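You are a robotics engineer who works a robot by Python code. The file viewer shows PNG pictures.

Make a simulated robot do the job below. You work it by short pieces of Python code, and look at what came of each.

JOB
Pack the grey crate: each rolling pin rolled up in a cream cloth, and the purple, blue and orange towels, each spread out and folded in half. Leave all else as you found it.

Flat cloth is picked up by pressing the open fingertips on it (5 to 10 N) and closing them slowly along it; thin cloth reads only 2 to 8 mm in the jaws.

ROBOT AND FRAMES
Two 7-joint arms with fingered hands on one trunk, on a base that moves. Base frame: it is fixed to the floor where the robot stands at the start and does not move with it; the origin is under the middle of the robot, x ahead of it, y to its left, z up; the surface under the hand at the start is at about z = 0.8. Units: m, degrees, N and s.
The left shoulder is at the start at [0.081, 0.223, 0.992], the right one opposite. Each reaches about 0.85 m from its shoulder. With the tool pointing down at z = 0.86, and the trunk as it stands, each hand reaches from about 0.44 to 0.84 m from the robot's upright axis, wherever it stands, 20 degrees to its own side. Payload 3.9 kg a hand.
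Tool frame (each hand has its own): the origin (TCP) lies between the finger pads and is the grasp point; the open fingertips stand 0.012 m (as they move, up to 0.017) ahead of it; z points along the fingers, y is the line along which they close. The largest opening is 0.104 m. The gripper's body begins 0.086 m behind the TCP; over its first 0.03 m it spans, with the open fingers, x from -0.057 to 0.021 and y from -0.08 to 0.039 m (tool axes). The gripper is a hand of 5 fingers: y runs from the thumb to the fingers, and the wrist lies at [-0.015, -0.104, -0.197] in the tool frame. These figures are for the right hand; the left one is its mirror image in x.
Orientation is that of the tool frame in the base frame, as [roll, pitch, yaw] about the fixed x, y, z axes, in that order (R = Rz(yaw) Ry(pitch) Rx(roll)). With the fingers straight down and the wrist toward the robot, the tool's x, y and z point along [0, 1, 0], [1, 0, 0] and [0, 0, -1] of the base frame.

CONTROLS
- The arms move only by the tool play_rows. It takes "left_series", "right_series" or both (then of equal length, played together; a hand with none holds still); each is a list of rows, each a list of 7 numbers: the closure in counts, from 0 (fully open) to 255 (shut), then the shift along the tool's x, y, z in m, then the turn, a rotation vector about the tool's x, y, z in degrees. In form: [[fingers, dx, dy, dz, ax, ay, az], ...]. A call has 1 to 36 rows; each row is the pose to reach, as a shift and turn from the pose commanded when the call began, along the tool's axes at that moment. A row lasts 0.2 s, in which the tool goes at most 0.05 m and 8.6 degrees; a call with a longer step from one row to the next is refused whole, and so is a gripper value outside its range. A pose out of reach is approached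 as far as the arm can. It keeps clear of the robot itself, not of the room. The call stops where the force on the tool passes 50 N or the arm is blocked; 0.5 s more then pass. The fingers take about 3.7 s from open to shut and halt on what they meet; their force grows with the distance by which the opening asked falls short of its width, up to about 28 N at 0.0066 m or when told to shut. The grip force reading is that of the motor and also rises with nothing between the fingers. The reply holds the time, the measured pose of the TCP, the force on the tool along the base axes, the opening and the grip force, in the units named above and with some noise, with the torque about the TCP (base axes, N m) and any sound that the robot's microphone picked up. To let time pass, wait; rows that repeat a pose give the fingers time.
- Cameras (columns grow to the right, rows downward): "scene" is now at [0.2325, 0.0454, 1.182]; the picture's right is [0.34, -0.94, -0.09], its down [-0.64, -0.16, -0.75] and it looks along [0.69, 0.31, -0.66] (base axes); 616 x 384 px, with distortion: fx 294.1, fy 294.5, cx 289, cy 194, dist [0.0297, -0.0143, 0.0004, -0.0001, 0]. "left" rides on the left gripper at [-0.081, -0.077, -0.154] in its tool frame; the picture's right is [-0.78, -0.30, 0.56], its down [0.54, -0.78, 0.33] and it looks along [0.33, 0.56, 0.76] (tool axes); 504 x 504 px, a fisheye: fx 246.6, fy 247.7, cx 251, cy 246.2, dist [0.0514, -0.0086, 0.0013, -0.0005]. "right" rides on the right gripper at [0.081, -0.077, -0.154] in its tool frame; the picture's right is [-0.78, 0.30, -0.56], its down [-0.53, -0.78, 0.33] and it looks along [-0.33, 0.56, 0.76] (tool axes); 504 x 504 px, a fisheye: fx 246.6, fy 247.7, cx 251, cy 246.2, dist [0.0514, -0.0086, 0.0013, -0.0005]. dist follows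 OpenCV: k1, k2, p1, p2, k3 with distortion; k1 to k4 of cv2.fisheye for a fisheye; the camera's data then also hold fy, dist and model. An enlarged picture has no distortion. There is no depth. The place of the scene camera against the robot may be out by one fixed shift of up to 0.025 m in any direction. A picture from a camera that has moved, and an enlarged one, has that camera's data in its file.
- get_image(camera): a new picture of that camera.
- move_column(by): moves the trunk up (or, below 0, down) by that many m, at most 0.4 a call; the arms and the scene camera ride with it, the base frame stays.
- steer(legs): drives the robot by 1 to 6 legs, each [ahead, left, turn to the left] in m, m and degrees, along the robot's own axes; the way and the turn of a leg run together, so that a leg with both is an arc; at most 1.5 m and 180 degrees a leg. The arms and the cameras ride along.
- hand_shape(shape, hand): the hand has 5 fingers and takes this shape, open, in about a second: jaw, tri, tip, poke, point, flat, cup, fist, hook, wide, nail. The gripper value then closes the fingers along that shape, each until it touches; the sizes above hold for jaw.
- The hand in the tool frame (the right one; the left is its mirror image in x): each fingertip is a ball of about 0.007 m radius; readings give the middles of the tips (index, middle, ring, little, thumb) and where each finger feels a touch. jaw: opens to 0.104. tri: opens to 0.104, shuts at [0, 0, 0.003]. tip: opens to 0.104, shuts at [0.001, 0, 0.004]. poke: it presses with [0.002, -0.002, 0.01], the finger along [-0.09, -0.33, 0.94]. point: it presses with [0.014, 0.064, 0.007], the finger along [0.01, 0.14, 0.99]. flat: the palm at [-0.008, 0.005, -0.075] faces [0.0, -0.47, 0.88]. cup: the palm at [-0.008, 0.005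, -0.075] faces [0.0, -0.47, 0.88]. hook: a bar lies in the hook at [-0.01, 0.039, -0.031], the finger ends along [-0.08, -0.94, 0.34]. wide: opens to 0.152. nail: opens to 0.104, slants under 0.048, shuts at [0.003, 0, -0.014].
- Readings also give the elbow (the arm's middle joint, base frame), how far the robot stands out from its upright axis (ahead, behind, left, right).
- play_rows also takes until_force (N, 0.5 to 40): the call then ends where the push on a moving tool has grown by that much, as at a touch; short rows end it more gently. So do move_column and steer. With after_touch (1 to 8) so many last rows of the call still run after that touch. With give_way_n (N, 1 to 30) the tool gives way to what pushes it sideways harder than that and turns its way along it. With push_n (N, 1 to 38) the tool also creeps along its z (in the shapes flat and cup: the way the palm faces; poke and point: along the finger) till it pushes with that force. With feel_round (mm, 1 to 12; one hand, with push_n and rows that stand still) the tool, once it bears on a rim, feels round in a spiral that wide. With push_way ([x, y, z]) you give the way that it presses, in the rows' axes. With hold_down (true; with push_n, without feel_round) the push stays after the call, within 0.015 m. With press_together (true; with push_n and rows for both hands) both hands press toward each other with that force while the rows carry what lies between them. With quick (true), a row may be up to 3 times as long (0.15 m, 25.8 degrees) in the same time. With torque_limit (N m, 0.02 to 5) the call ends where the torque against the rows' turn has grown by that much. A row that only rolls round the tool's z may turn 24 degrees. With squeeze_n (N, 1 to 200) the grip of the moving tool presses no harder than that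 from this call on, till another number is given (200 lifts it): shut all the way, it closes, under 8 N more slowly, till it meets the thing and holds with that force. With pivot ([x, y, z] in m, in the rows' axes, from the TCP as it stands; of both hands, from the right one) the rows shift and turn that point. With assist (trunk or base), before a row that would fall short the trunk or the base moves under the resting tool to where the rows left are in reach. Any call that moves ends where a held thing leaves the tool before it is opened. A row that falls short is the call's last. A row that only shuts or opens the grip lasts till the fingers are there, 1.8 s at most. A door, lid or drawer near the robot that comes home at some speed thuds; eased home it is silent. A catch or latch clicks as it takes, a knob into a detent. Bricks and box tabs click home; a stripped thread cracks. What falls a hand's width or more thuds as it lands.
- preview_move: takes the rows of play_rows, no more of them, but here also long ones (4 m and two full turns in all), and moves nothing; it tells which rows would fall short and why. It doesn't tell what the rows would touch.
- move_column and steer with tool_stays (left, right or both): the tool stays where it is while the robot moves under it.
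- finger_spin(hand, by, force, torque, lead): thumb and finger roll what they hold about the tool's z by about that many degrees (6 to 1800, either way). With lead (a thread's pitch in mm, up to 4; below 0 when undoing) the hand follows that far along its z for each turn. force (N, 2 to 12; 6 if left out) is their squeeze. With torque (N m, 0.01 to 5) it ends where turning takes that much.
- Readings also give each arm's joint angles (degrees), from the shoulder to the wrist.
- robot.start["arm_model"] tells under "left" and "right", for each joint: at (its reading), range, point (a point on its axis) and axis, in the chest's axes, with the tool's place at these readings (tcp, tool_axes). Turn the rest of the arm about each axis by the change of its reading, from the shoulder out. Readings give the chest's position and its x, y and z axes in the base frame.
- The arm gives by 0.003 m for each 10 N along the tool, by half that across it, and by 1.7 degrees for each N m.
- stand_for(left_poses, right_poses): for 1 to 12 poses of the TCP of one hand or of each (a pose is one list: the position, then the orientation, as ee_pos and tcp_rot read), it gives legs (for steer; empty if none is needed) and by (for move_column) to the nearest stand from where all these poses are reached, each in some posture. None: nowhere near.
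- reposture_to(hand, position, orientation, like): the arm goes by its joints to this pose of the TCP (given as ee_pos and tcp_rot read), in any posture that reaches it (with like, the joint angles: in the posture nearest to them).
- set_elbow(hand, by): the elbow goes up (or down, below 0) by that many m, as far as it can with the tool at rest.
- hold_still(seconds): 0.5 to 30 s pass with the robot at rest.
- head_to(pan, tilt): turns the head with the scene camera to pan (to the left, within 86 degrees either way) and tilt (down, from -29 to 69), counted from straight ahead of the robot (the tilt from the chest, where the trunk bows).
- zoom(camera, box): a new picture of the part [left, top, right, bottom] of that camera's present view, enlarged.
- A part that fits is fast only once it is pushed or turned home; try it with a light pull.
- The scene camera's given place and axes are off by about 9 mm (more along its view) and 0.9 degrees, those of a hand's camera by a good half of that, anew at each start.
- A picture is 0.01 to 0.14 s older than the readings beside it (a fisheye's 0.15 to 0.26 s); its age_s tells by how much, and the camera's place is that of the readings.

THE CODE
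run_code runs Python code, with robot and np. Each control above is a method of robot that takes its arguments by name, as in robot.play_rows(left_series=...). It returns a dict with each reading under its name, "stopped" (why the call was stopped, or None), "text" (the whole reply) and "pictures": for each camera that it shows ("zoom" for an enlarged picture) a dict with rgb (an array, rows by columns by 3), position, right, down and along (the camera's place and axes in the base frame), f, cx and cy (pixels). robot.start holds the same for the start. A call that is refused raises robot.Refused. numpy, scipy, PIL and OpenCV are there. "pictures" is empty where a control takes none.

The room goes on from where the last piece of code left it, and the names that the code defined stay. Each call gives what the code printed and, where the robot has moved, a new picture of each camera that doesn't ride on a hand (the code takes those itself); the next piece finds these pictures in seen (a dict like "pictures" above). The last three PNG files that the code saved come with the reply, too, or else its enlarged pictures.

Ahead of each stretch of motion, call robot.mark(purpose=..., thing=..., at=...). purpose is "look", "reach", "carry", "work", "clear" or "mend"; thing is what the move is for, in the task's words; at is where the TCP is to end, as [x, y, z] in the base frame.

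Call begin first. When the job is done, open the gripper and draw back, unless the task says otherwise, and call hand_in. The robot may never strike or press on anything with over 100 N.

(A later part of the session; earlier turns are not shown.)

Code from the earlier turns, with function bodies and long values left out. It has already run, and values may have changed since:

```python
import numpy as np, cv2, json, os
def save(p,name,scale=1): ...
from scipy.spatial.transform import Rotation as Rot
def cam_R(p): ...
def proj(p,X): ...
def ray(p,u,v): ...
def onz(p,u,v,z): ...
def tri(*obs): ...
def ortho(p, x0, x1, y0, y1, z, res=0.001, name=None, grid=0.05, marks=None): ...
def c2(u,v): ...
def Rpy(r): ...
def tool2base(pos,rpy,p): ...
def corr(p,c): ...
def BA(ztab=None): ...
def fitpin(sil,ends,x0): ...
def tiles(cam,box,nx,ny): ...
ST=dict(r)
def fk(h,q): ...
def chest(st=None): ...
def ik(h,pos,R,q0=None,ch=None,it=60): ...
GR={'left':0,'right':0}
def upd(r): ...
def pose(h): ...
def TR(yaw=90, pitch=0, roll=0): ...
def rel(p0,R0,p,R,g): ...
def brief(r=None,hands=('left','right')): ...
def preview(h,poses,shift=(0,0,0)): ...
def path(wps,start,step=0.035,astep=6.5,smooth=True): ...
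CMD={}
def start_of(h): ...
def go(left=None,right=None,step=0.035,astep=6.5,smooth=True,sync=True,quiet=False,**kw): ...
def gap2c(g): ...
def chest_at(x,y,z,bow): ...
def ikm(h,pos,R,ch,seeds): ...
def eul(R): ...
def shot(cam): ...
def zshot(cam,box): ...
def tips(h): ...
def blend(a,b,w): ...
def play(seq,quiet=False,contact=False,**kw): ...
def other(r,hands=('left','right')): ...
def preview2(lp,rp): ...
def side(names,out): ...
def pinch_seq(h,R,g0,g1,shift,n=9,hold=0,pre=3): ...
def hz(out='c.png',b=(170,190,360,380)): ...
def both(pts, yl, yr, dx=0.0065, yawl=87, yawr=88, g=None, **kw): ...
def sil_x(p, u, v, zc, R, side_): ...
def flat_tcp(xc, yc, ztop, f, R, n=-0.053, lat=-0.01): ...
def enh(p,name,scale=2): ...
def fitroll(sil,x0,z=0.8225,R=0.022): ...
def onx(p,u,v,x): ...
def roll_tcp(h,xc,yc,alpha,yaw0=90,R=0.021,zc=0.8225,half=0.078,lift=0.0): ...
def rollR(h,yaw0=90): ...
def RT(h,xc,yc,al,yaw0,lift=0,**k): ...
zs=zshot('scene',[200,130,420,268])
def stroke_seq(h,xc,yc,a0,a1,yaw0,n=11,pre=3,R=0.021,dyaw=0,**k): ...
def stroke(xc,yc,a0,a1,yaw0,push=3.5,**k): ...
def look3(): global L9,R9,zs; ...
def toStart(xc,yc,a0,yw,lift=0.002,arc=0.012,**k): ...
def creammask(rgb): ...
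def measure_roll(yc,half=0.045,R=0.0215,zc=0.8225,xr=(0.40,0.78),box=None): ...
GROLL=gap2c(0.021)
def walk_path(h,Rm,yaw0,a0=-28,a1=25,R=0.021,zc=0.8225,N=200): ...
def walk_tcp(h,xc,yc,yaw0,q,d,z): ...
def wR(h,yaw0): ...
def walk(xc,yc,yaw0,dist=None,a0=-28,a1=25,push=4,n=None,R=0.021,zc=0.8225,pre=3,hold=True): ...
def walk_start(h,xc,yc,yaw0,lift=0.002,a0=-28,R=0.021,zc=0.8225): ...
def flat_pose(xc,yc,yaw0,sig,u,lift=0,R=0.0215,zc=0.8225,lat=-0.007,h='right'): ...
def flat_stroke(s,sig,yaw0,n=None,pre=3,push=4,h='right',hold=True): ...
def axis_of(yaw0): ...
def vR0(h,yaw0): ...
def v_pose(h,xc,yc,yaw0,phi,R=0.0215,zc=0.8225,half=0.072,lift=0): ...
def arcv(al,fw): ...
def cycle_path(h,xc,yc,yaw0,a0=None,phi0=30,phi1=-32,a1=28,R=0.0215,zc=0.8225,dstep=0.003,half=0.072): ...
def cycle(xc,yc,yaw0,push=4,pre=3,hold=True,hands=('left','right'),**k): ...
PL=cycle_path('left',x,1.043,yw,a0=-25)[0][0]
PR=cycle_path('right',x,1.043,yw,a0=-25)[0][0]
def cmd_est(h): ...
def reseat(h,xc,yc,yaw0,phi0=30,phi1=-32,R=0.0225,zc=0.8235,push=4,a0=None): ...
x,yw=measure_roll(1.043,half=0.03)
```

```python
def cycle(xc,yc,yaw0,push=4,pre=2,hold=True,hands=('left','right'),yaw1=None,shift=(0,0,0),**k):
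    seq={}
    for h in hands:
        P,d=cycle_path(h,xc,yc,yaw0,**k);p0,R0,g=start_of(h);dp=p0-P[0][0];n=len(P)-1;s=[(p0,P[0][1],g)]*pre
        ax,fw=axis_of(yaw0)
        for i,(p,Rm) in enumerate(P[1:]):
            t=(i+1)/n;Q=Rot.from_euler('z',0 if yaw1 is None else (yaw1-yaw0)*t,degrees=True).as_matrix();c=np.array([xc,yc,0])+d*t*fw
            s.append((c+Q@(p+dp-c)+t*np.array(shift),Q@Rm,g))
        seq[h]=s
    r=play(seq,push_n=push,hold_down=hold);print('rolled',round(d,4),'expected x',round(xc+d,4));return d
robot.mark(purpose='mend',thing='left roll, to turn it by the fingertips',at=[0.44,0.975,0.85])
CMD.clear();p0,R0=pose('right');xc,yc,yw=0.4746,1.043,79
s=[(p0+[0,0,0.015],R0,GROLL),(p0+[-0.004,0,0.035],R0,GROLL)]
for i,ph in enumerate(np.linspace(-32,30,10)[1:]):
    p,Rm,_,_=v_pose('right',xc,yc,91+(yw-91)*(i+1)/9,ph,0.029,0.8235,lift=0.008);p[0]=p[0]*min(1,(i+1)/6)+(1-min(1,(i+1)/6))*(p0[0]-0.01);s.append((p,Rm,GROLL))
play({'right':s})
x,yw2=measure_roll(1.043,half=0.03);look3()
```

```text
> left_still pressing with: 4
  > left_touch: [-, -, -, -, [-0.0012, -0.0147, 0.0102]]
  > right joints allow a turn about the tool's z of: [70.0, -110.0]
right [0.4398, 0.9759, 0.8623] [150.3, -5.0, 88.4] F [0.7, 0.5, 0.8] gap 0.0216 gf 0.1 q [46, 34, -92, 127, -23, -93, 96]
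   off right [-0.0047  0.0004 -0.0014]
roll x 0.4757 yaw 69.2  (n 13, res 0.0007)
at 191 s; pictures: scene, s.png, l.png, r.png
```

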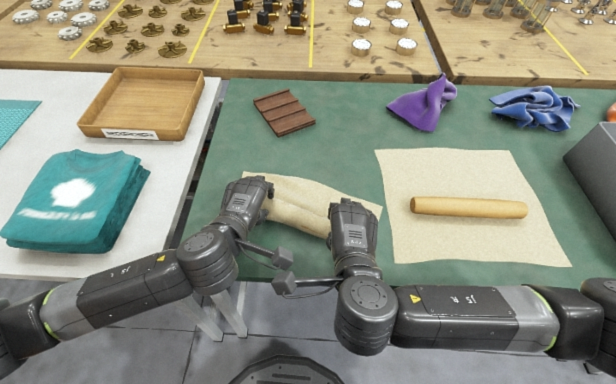

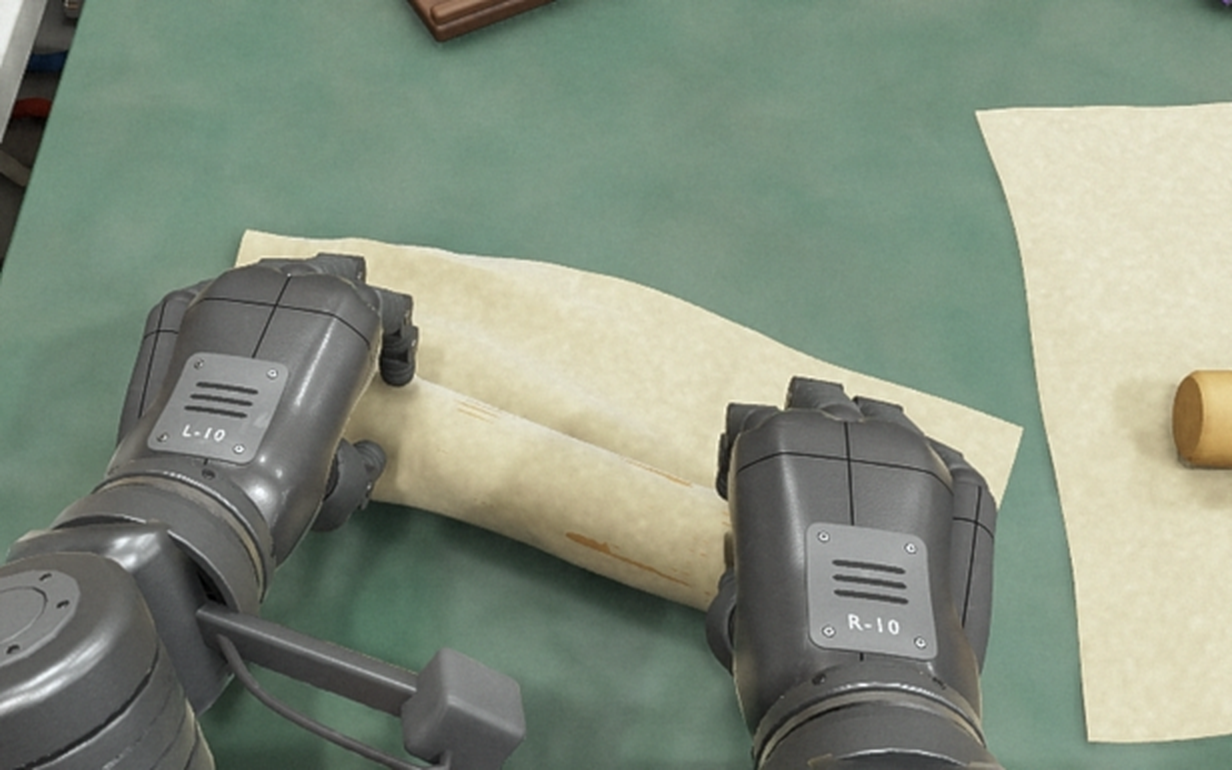

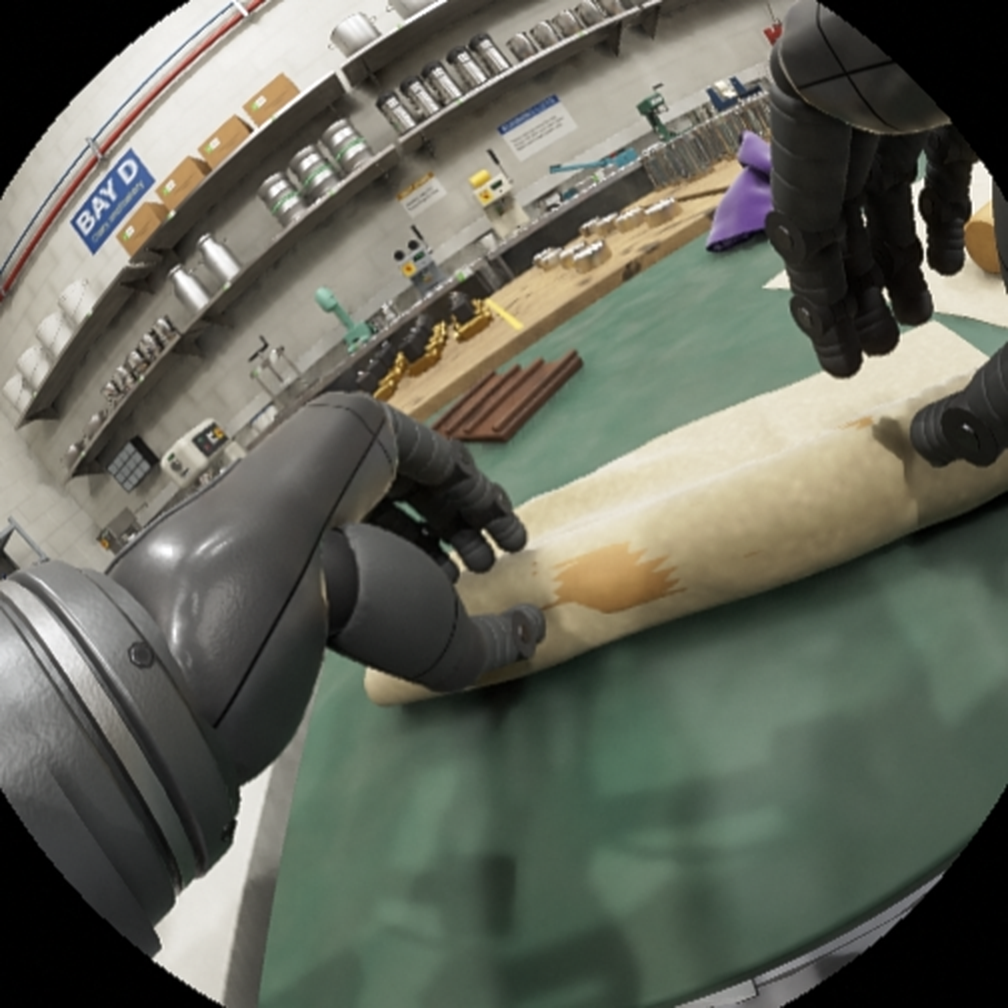

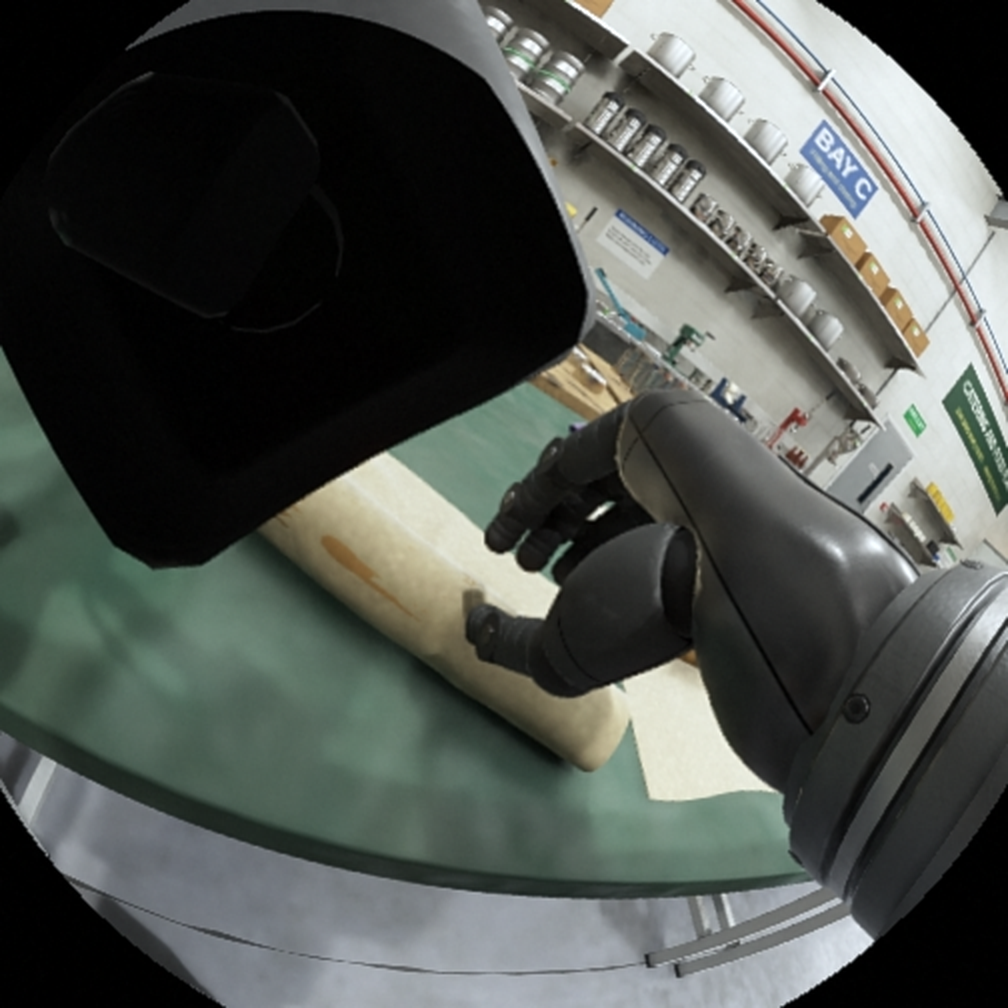

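```python
import inspect
look3()
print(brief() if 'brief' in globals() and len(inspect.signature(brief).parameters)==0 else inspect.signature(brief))
```

```text
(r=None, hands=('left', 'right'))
at 191 s; pictures: s.png, l.png, r.png
```

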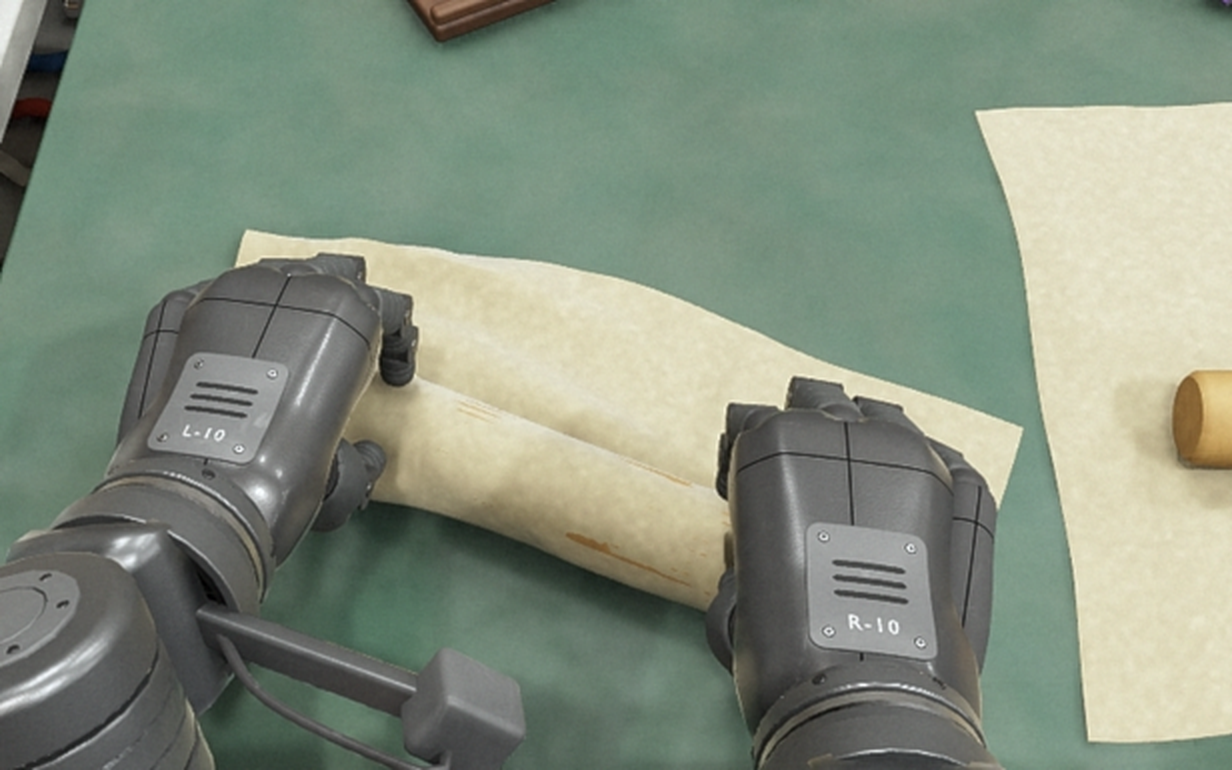

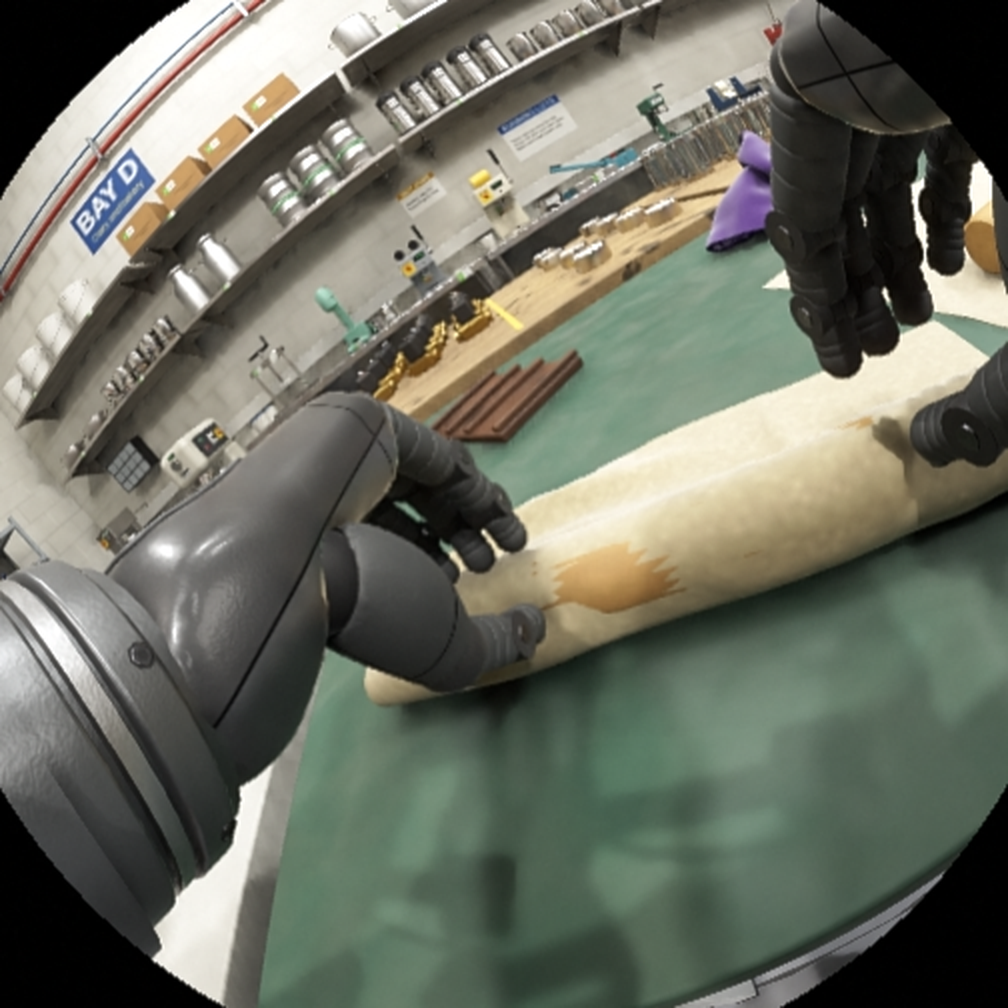

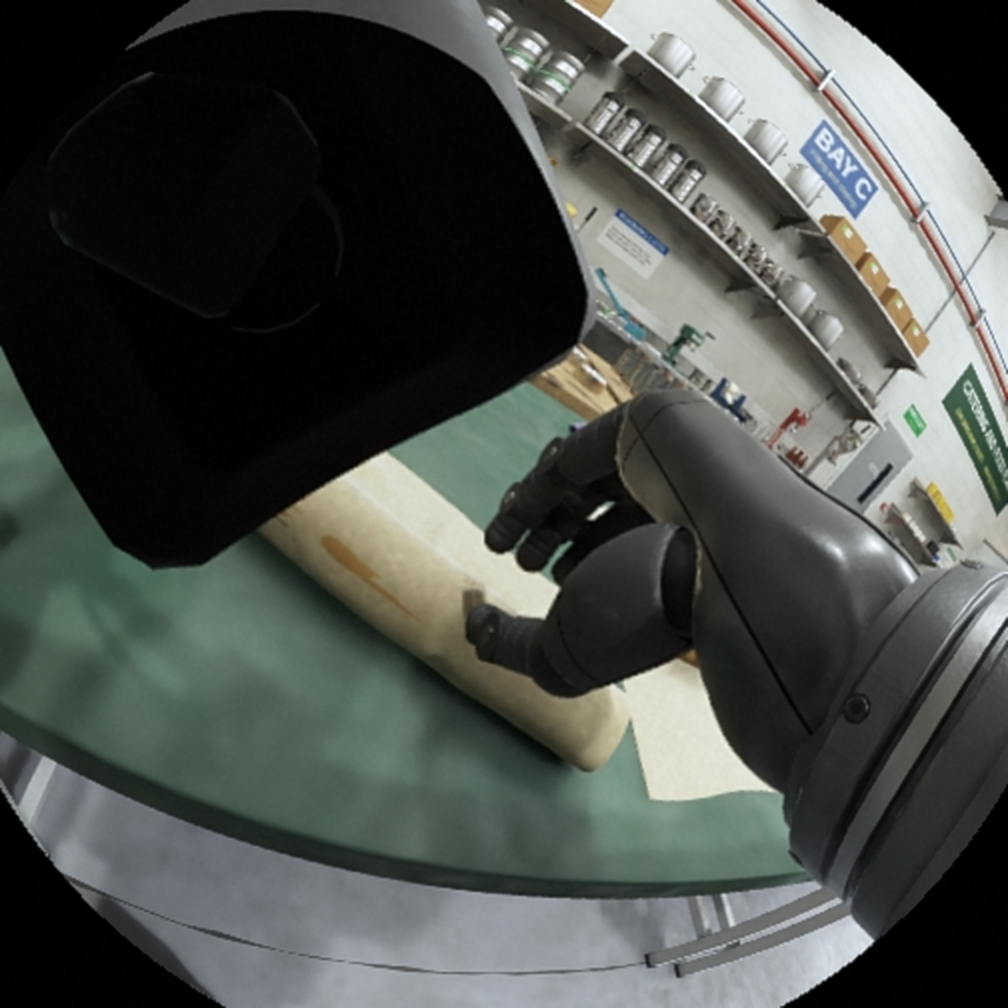

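```python
brief(None)
for h in ('left','right'):
    print(h, np.round(tips(h),4))
    print(ST[h+'_ee_pos'],ST[h+'_tcp_rot'] if h+'_tcp_rot' in ST else None)
print([k for k in ST.keys()])
s=shot('scene');save(s,'full.png',2)
ortho(zs,0.36,0.76,0.80,1.28,0.8225,0.0005,'o.png')
print(measure_roll(1.045,0.04))
```

```text
> left_still pressing with: 4
  > left_touch: [-, -, -, -, [-0.0012, -0.0147, 0.0102]]
  > right joints allow a turn about the tool's z of: [70.0, -110.0]
left [0.4936, 1.114, 0.8446] [150.3, 4.8, 81.5] F [-0.5, 0.5, 0.7] gap 0.0204 gf 0.0 q [27, 36, -63, 119, -21, -63, 74]
right [0.4398, 0.9759, 0.8623] [150.3, -5.0, 88.4] F [0.7, 0.5, 0.8] gap 0.0216 gf 0.1 q [46, 34, -92, 127, -23, -93, 96]
left [[0.5108 1.1059 0.8511]
 [0.5122 1.1224 0.8485]
 [0.5127 1.1395 0.8521]
 [0.5113 1.1552 0.8611]
 [0.4791 1.1155 0.8333]]
[0.4936, 1.114, 0.8446] [150.3, 4.8, 81.5]
right [[0.456  0.9806 0.8675]
 [0.4577 0.9648 0.8667]
 [0.4551 0.9477 0.8687]
 [0.4497 0.9316 0.8788]
 [0.4253 0.9775 0.8501]]
[0.4398, 0.9759, 0.8623] [150.3, -5.0, 88.4]
['stopped', 'text', 'time', 'left_ee_pos', 'left_tcp_rot', 'left_ft_force', 'left_torque', 'left_finger_gap', 'left_grip_force', 'left_shape', 'left_fingertips', 'left_joint angles', 'left_elbow', 'right_ee_pos', 'right_tcp_rot', 'right_ft_force', 'right_torque', 'right_finger_gap', 'right_grip_force', 'right_shape', 'right_fingertips', 'right_joint angles', 'right_elbow', 'trunk travel left (down, up)', 'robot x, y, heading', 'stands out', 'chest position', 'chest axes', 'head pan, tilt', 'pictures', "right joints allow a turn about the tool's z of", 'left_mean force', 'right_mean force', 'right_touch', 'left_touch', "left joints allow a turn about the tool's z of", 'stopped in row 3 (left hand)', 'stopped in row 6 (left hand)',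 'stopped in row 4 (left hand)', 'left_still pressing with', 'right_still pressing with']
roll x 0.4764 yaw 70.0  (n 13, res 0.0013)
(np.float64(0.47636222583245874), np.float64(70.0070839943532))
at 191 s; pictures: full.png, o.png
```

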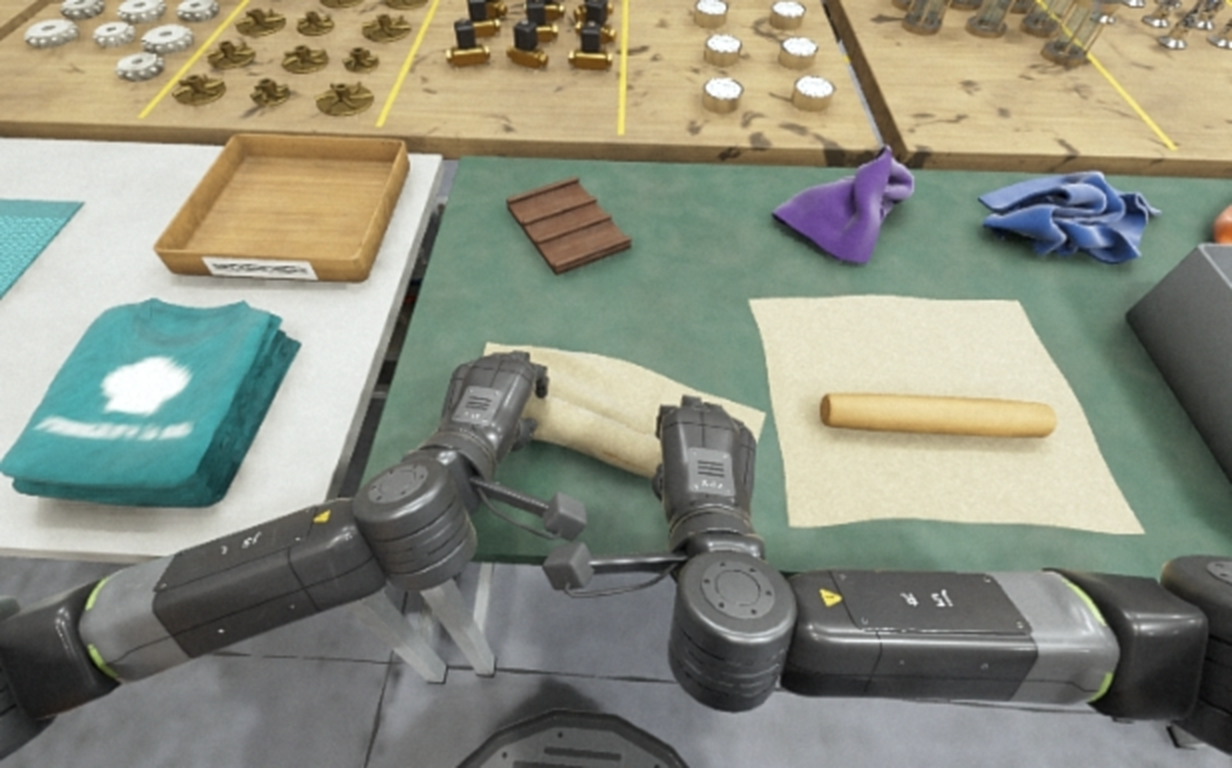

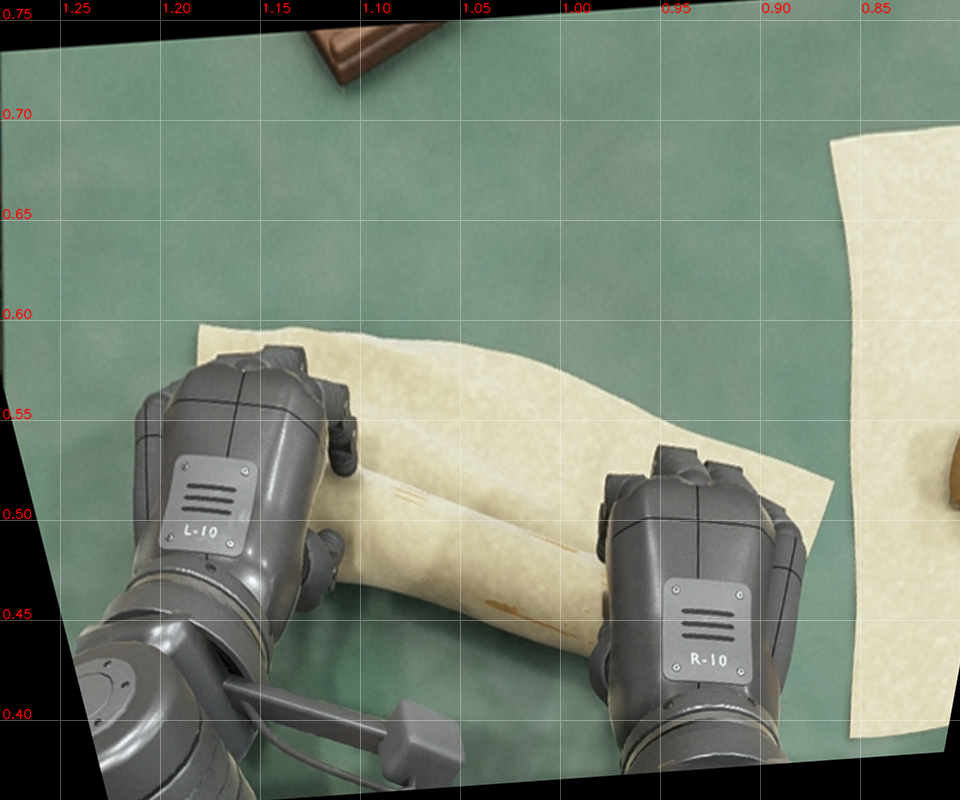

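```python
for (u,v) in [(415,378),(520,418),(600,447),(700,484)]:
    print('far',np.round(sil_x(zs,*c2(u,v),0.8225,0.0215,-1),4))
for (u,v) in [(380,503),(450,520),(520,550),(600,580),(700,607)]:
    print('near',np.round(sil_x(zs,*c2(u,v),0.8225,0.0215,1),4))
def campos(h,p,R): return p+R@np.array([0.081*(1 if h=='right' else -1),-0.077,-0.154])
print('cams now',campos('left',*pose('left')).round(3),campos('right',*pose('right')).round(3))
for yw in (70,75,80):
    pl=v_pose('left',0.476,1.045,yw,30);pr=v_pose('right',0.476,1.045,yw,30)
    a=campos('left',*pl[:2]);b=campos('right',*pr[:2]);print(yw,pl[0].round(4),pr[0].round(4),a.round(3),b.round(3),np.linalg.norm(a-b).round(3),pl[2:],pr[2:])
print(np.linalg.norm(campos('left',*pose('left'))-campos('right',*pose('right'))))
zl=zshot('left',[150,180,504,400]);save(zl,'l.png',2)
zr=zshot('right',[100,200,380,420]);save(zr,'r.png',2)
```

```text
far [0.5    1.0992]
far [0.4843 1.0574]
far [0.4733 1.0265]
far [0.4596 0.9889]
near [0.493  1.1093]
near [0.4874 1.0818]
near [0.4763 1.0543]
near [0.4657 1.0238]
near [0.4572 0.9868]
cams now [0.341 1.063 0.947] [0.299 1.052 0.965]
70 [0.4888 1.117  0.8467] [0.4395 0.9817 0.8467] [0.328 1.125 0.948] [0.311 1.079 0.948] 0.049 (np.float64(-64.96410066106438), np.float64(11.289991622557224)) (np.float64(-64.96410066106438), np.float64(11.289991622557217))
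75 [0.4825 1.1178 0.8467] [0.4452 0.9787 0.8467] [0.322 1.112 0.948] [0.309 1.064 0.948] 0.049 (np.float64(-64.96410066106439), np.float64(11.289991622557238)) (np.float64(-64.96410066106439), np.float64(11.289991622557238))
80 [0.4761 1.1181 0.8467] [0.4511 0.9763 0.8467] [0.316 1.098 0.948] [0.308 1.05  0.948] 0.049 (np.float64(-64.96410066106438), np.float64(11.28999162255721)) (np.float64(-64.96410066106438), np.float64(11.289991622557231))
0.047477926720418194
at 191 s; pictures: l.png, r.png
```

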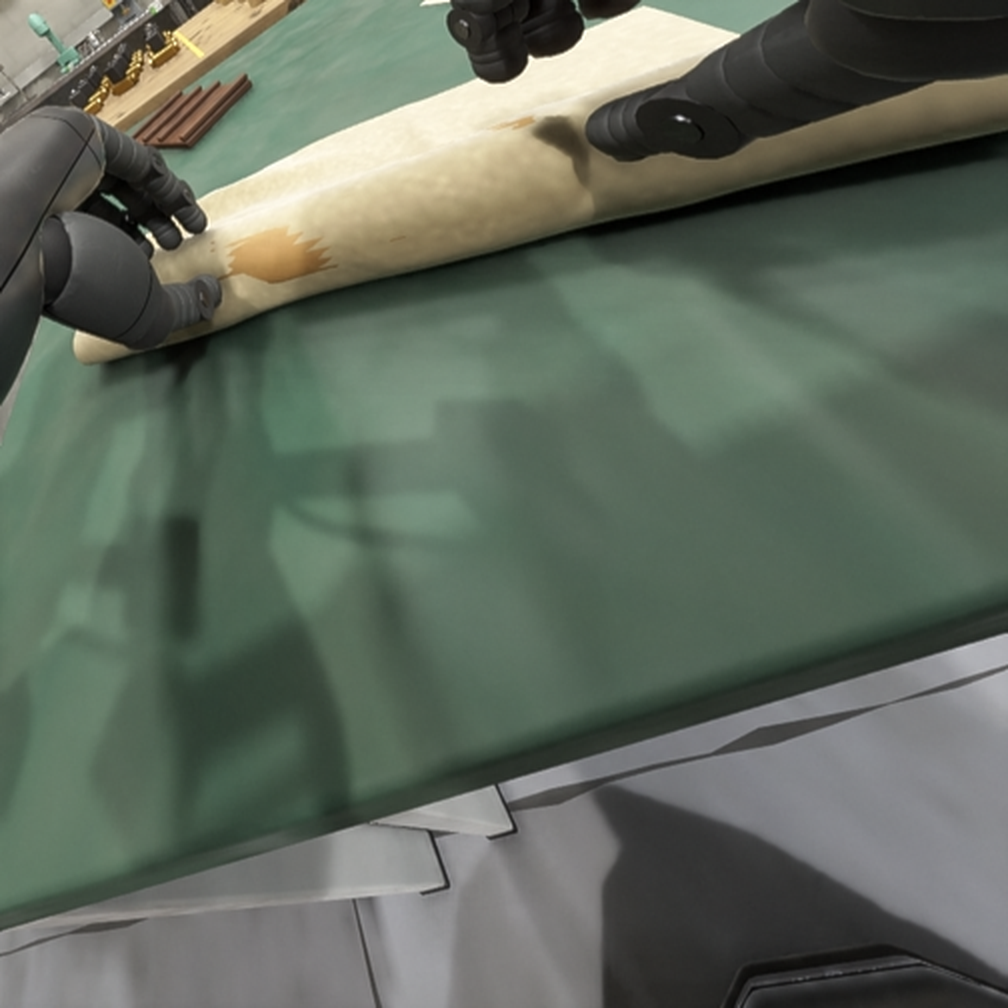

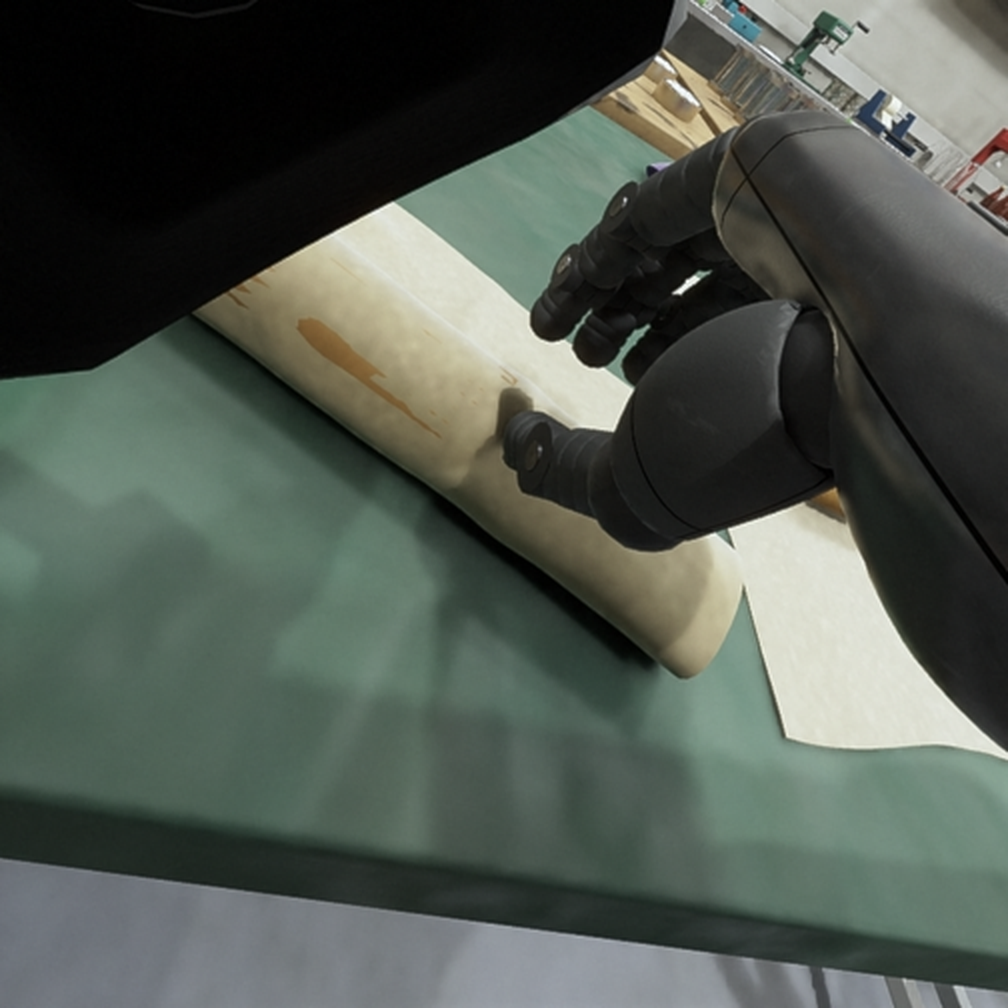

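```python
robot.mark(purpose='work',thing='rolling pin in the left cream cloth',at=[0.51,1.115,0.85])
xc,yc,yw=0.4765,1.045,71
cmd_est('left');CMD.pop('right',None)
pl=v_pose('left',xc,yc,yw,30);pr=v_pose('right',xc,yc,yw,30)
sl=path([(pl[0]+[0.002,0,0.001],pl[1],GR['left'],4)],start_of('left'))
s0=start_of('right')
sr=[s0]+path([(pr[0]+[-0.002,0,0.010],pr[1],GR['right'],3),(pr[0]+[0,0,0.002],pr[1],GR['right'],2)],s0)
for a,b in zip(sl+[sl[-1]]*2,sr): print(np.linalg.norm(campos('left',*a[:2])-campos('right',*b[:2])).round(3),end=' ')
r=play({'left':sl,'right':sr})
look3();print(measure_roll(1.045,0.04))
```

```text
0.049 0.047 0.047 0.051 0.05 0.05   > left joints allow a turn about the tool's z of: [310.0, -120.0]
  > right joints allow a turn about the tool's z of: [70.0, -120.0]
left [0.4903, 1.1166, 0.8461] [150.0, 4.9, 61.2] F [0.1, -0.2, 0.2] gap 0.0207 gf 0.1 q [33, 47, -66, 118, -8, -37, 68]
right [0.4414, 0.9813, 0.8487] [149.9, -4.6, 80.8] F [0.1, 0.3, 1.3] gap 0.0216 gf 0.1 q [43, 28, -91, 122, -26, -101, 97]
roll x 0.4713 yaw 68.6  (n 13, res 0.0020)
(np.float64(0.47128831065208066), np.float64(68.64110440840116))
at 194 s; pictures: scene, s.png, l.png, r.png
```

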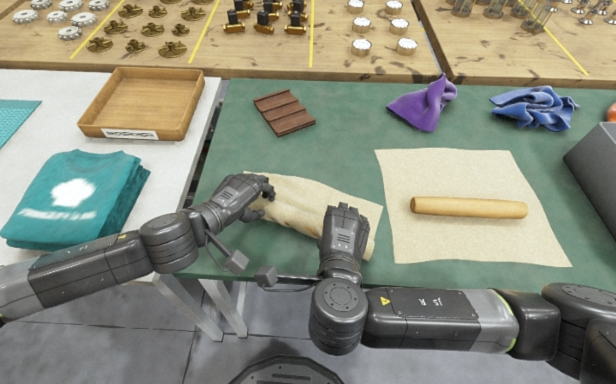

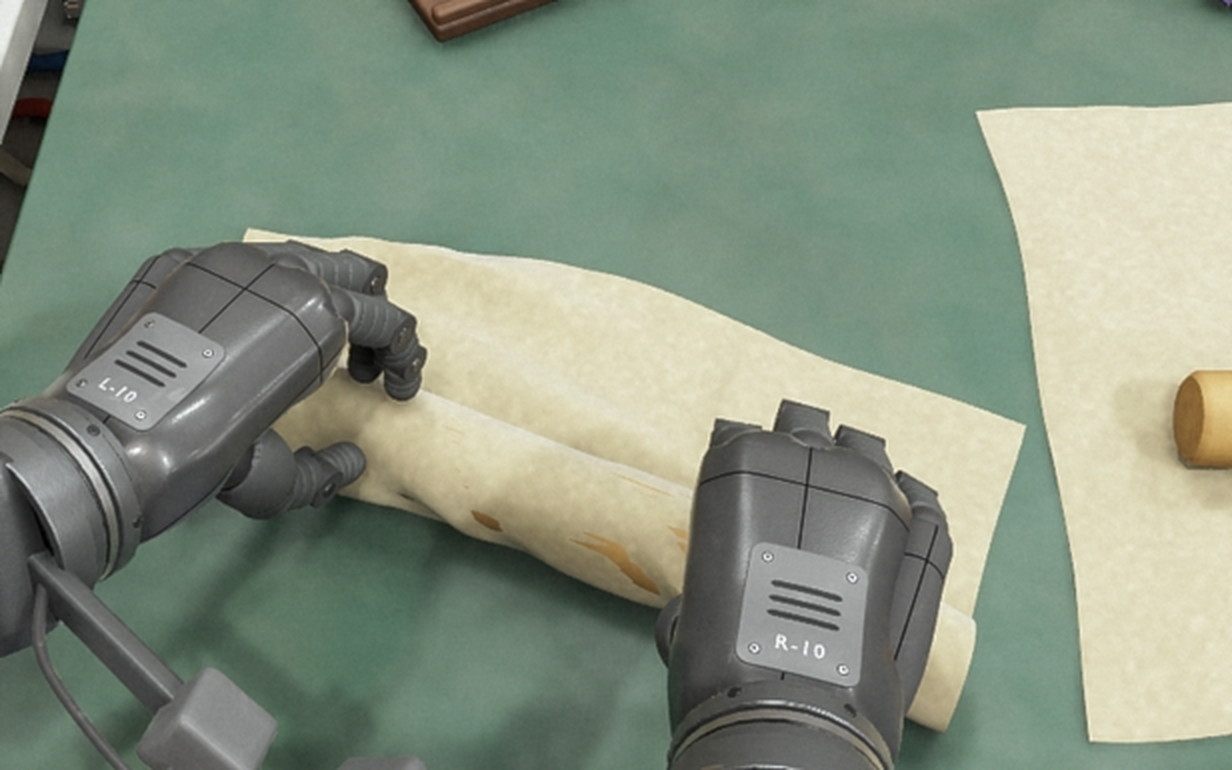

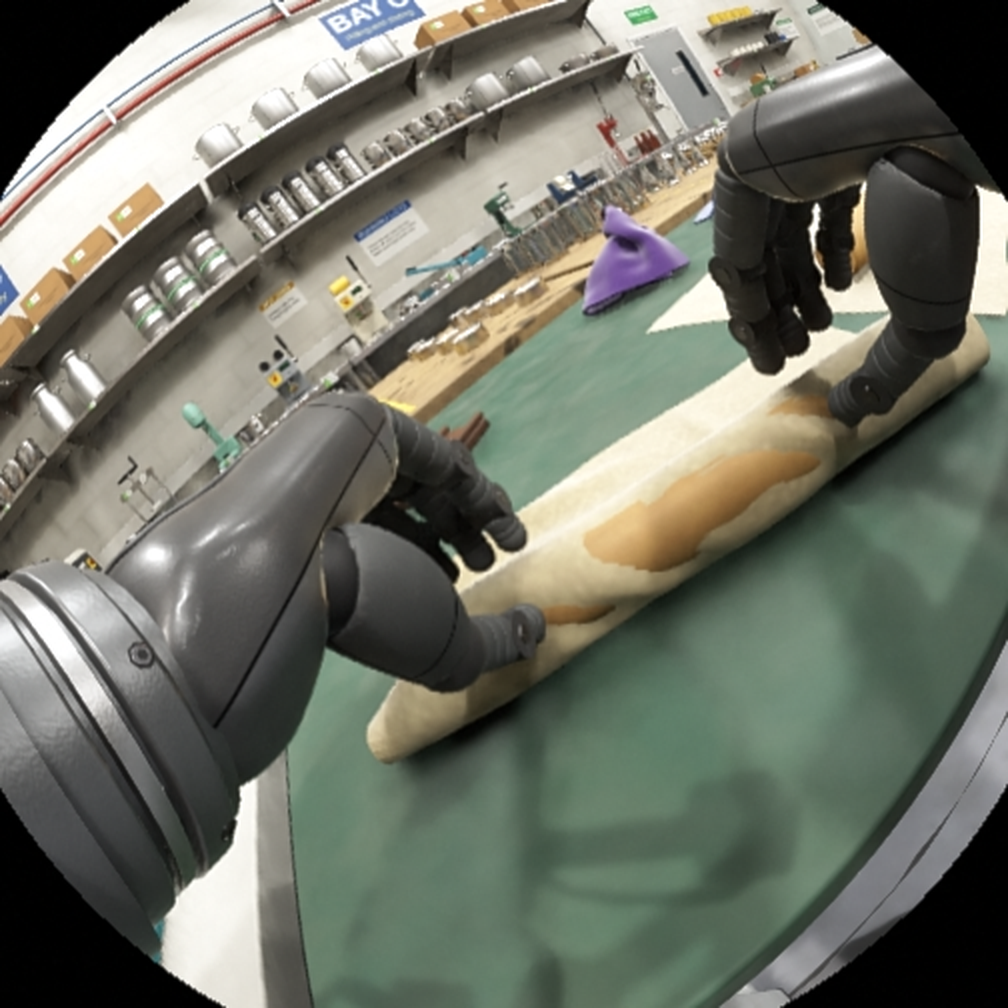

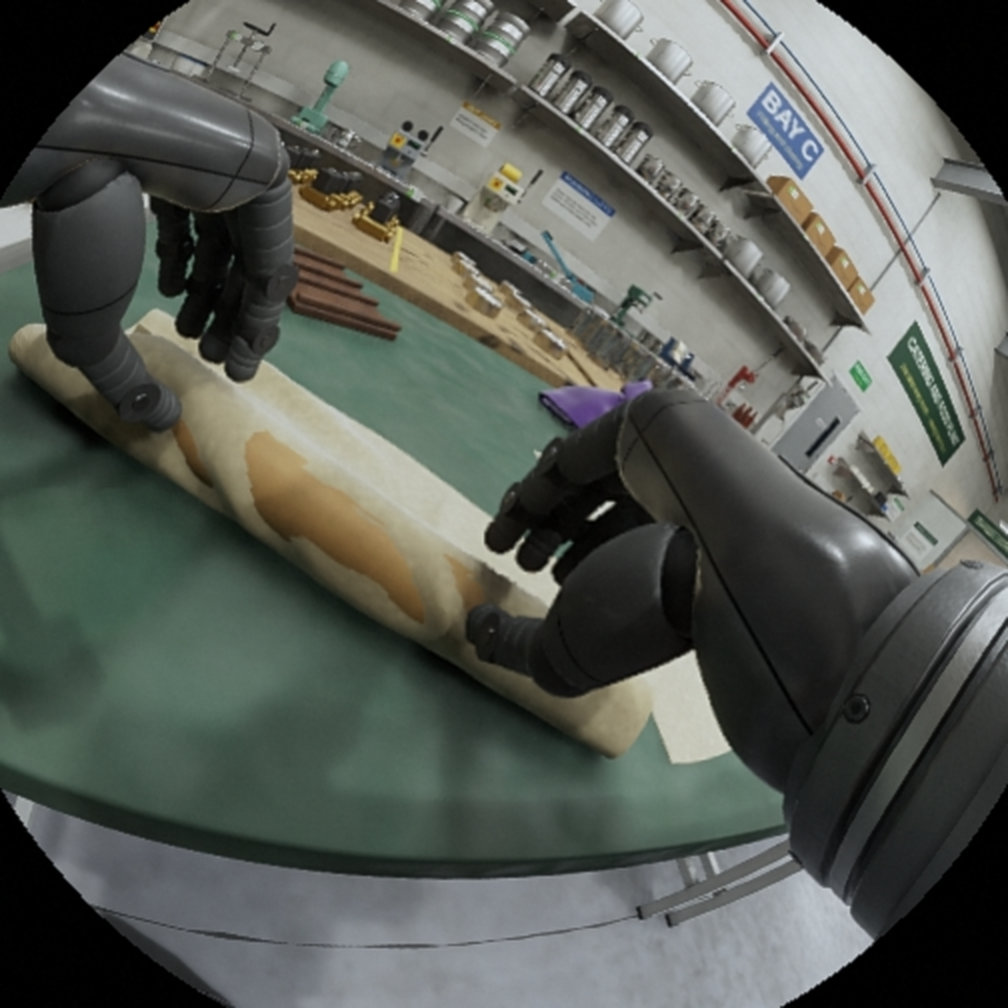

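```python
xc,yc,yw=0.4735,1.045,69.5
seq={}
for h in ('left','right'):
    p,Rm,_,_=v_pose(h,xc,yc,yw,30)
    seq[h]=[(p+[0,0,-0.0005],Rm,GR[h])]*4
    print(h,p.round(4))
r=play(seq,push_n=4,hold_down=True)
for h in ('left','right'): print(tips(h).round(4)[[0,1,2,4]])
look3();print(measure_roll(1.045,0.04))
```

```text
left [0.4869 1.1169 0.8467]
right [0.4365 0.982  0.8467]
  > left_mean force: [-0.07, 0.31, 1.34]
  > left_still pressing with: 4
  > right_mean force: [0.45, 0.41, 1.34]
  > right_still pressing with: 4
  > left joints allow a turn about the tool's z of: [300.0, -120.0]
  > right joints allow a turn about the tool's z of: [70.0, -130.0]
left [0.4886, 1.1151, 0.8421] [150.2, 4.5, 59.6] F [-0.3, 0.4, 2.6] gap 0.021 gf 0.1 q [33, 47, -67, 117, -7, -36, 67]
right [0.438, 0.9819, 0.8435] [149.9, -4.6, 79.3] F [0.4, 0.3, 1.2] gap 0.0218 gf 0.0 q [42, 27, -91, 121, -27, -102, 97]
   off left [ 0.0017 -0.0018 -0.0041]
   off right [ 0.0015 -0.0001 -0.0027]
[[0.5015 1.1011 0.8486]
 [0.5091 1.1163 0.8466]
 [0.5158 1.1316 0.8497]
 [0.4757 1.122  0.8308]]
[[0.4547 0.984  0.8487]
 [0.4538 0.9681 0.8481]
 [0.4486 0.9517 0.8502]
 [0.4231 0.9859 0.8316]]
roll x 0.4720 yaw 68.2  (n 13, res 0.0018)
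(np.float64(0.4719692183319895), np.float64(68.19060490840883))
at 197 s; pictures: scene, s.png, l.png, r.png
```

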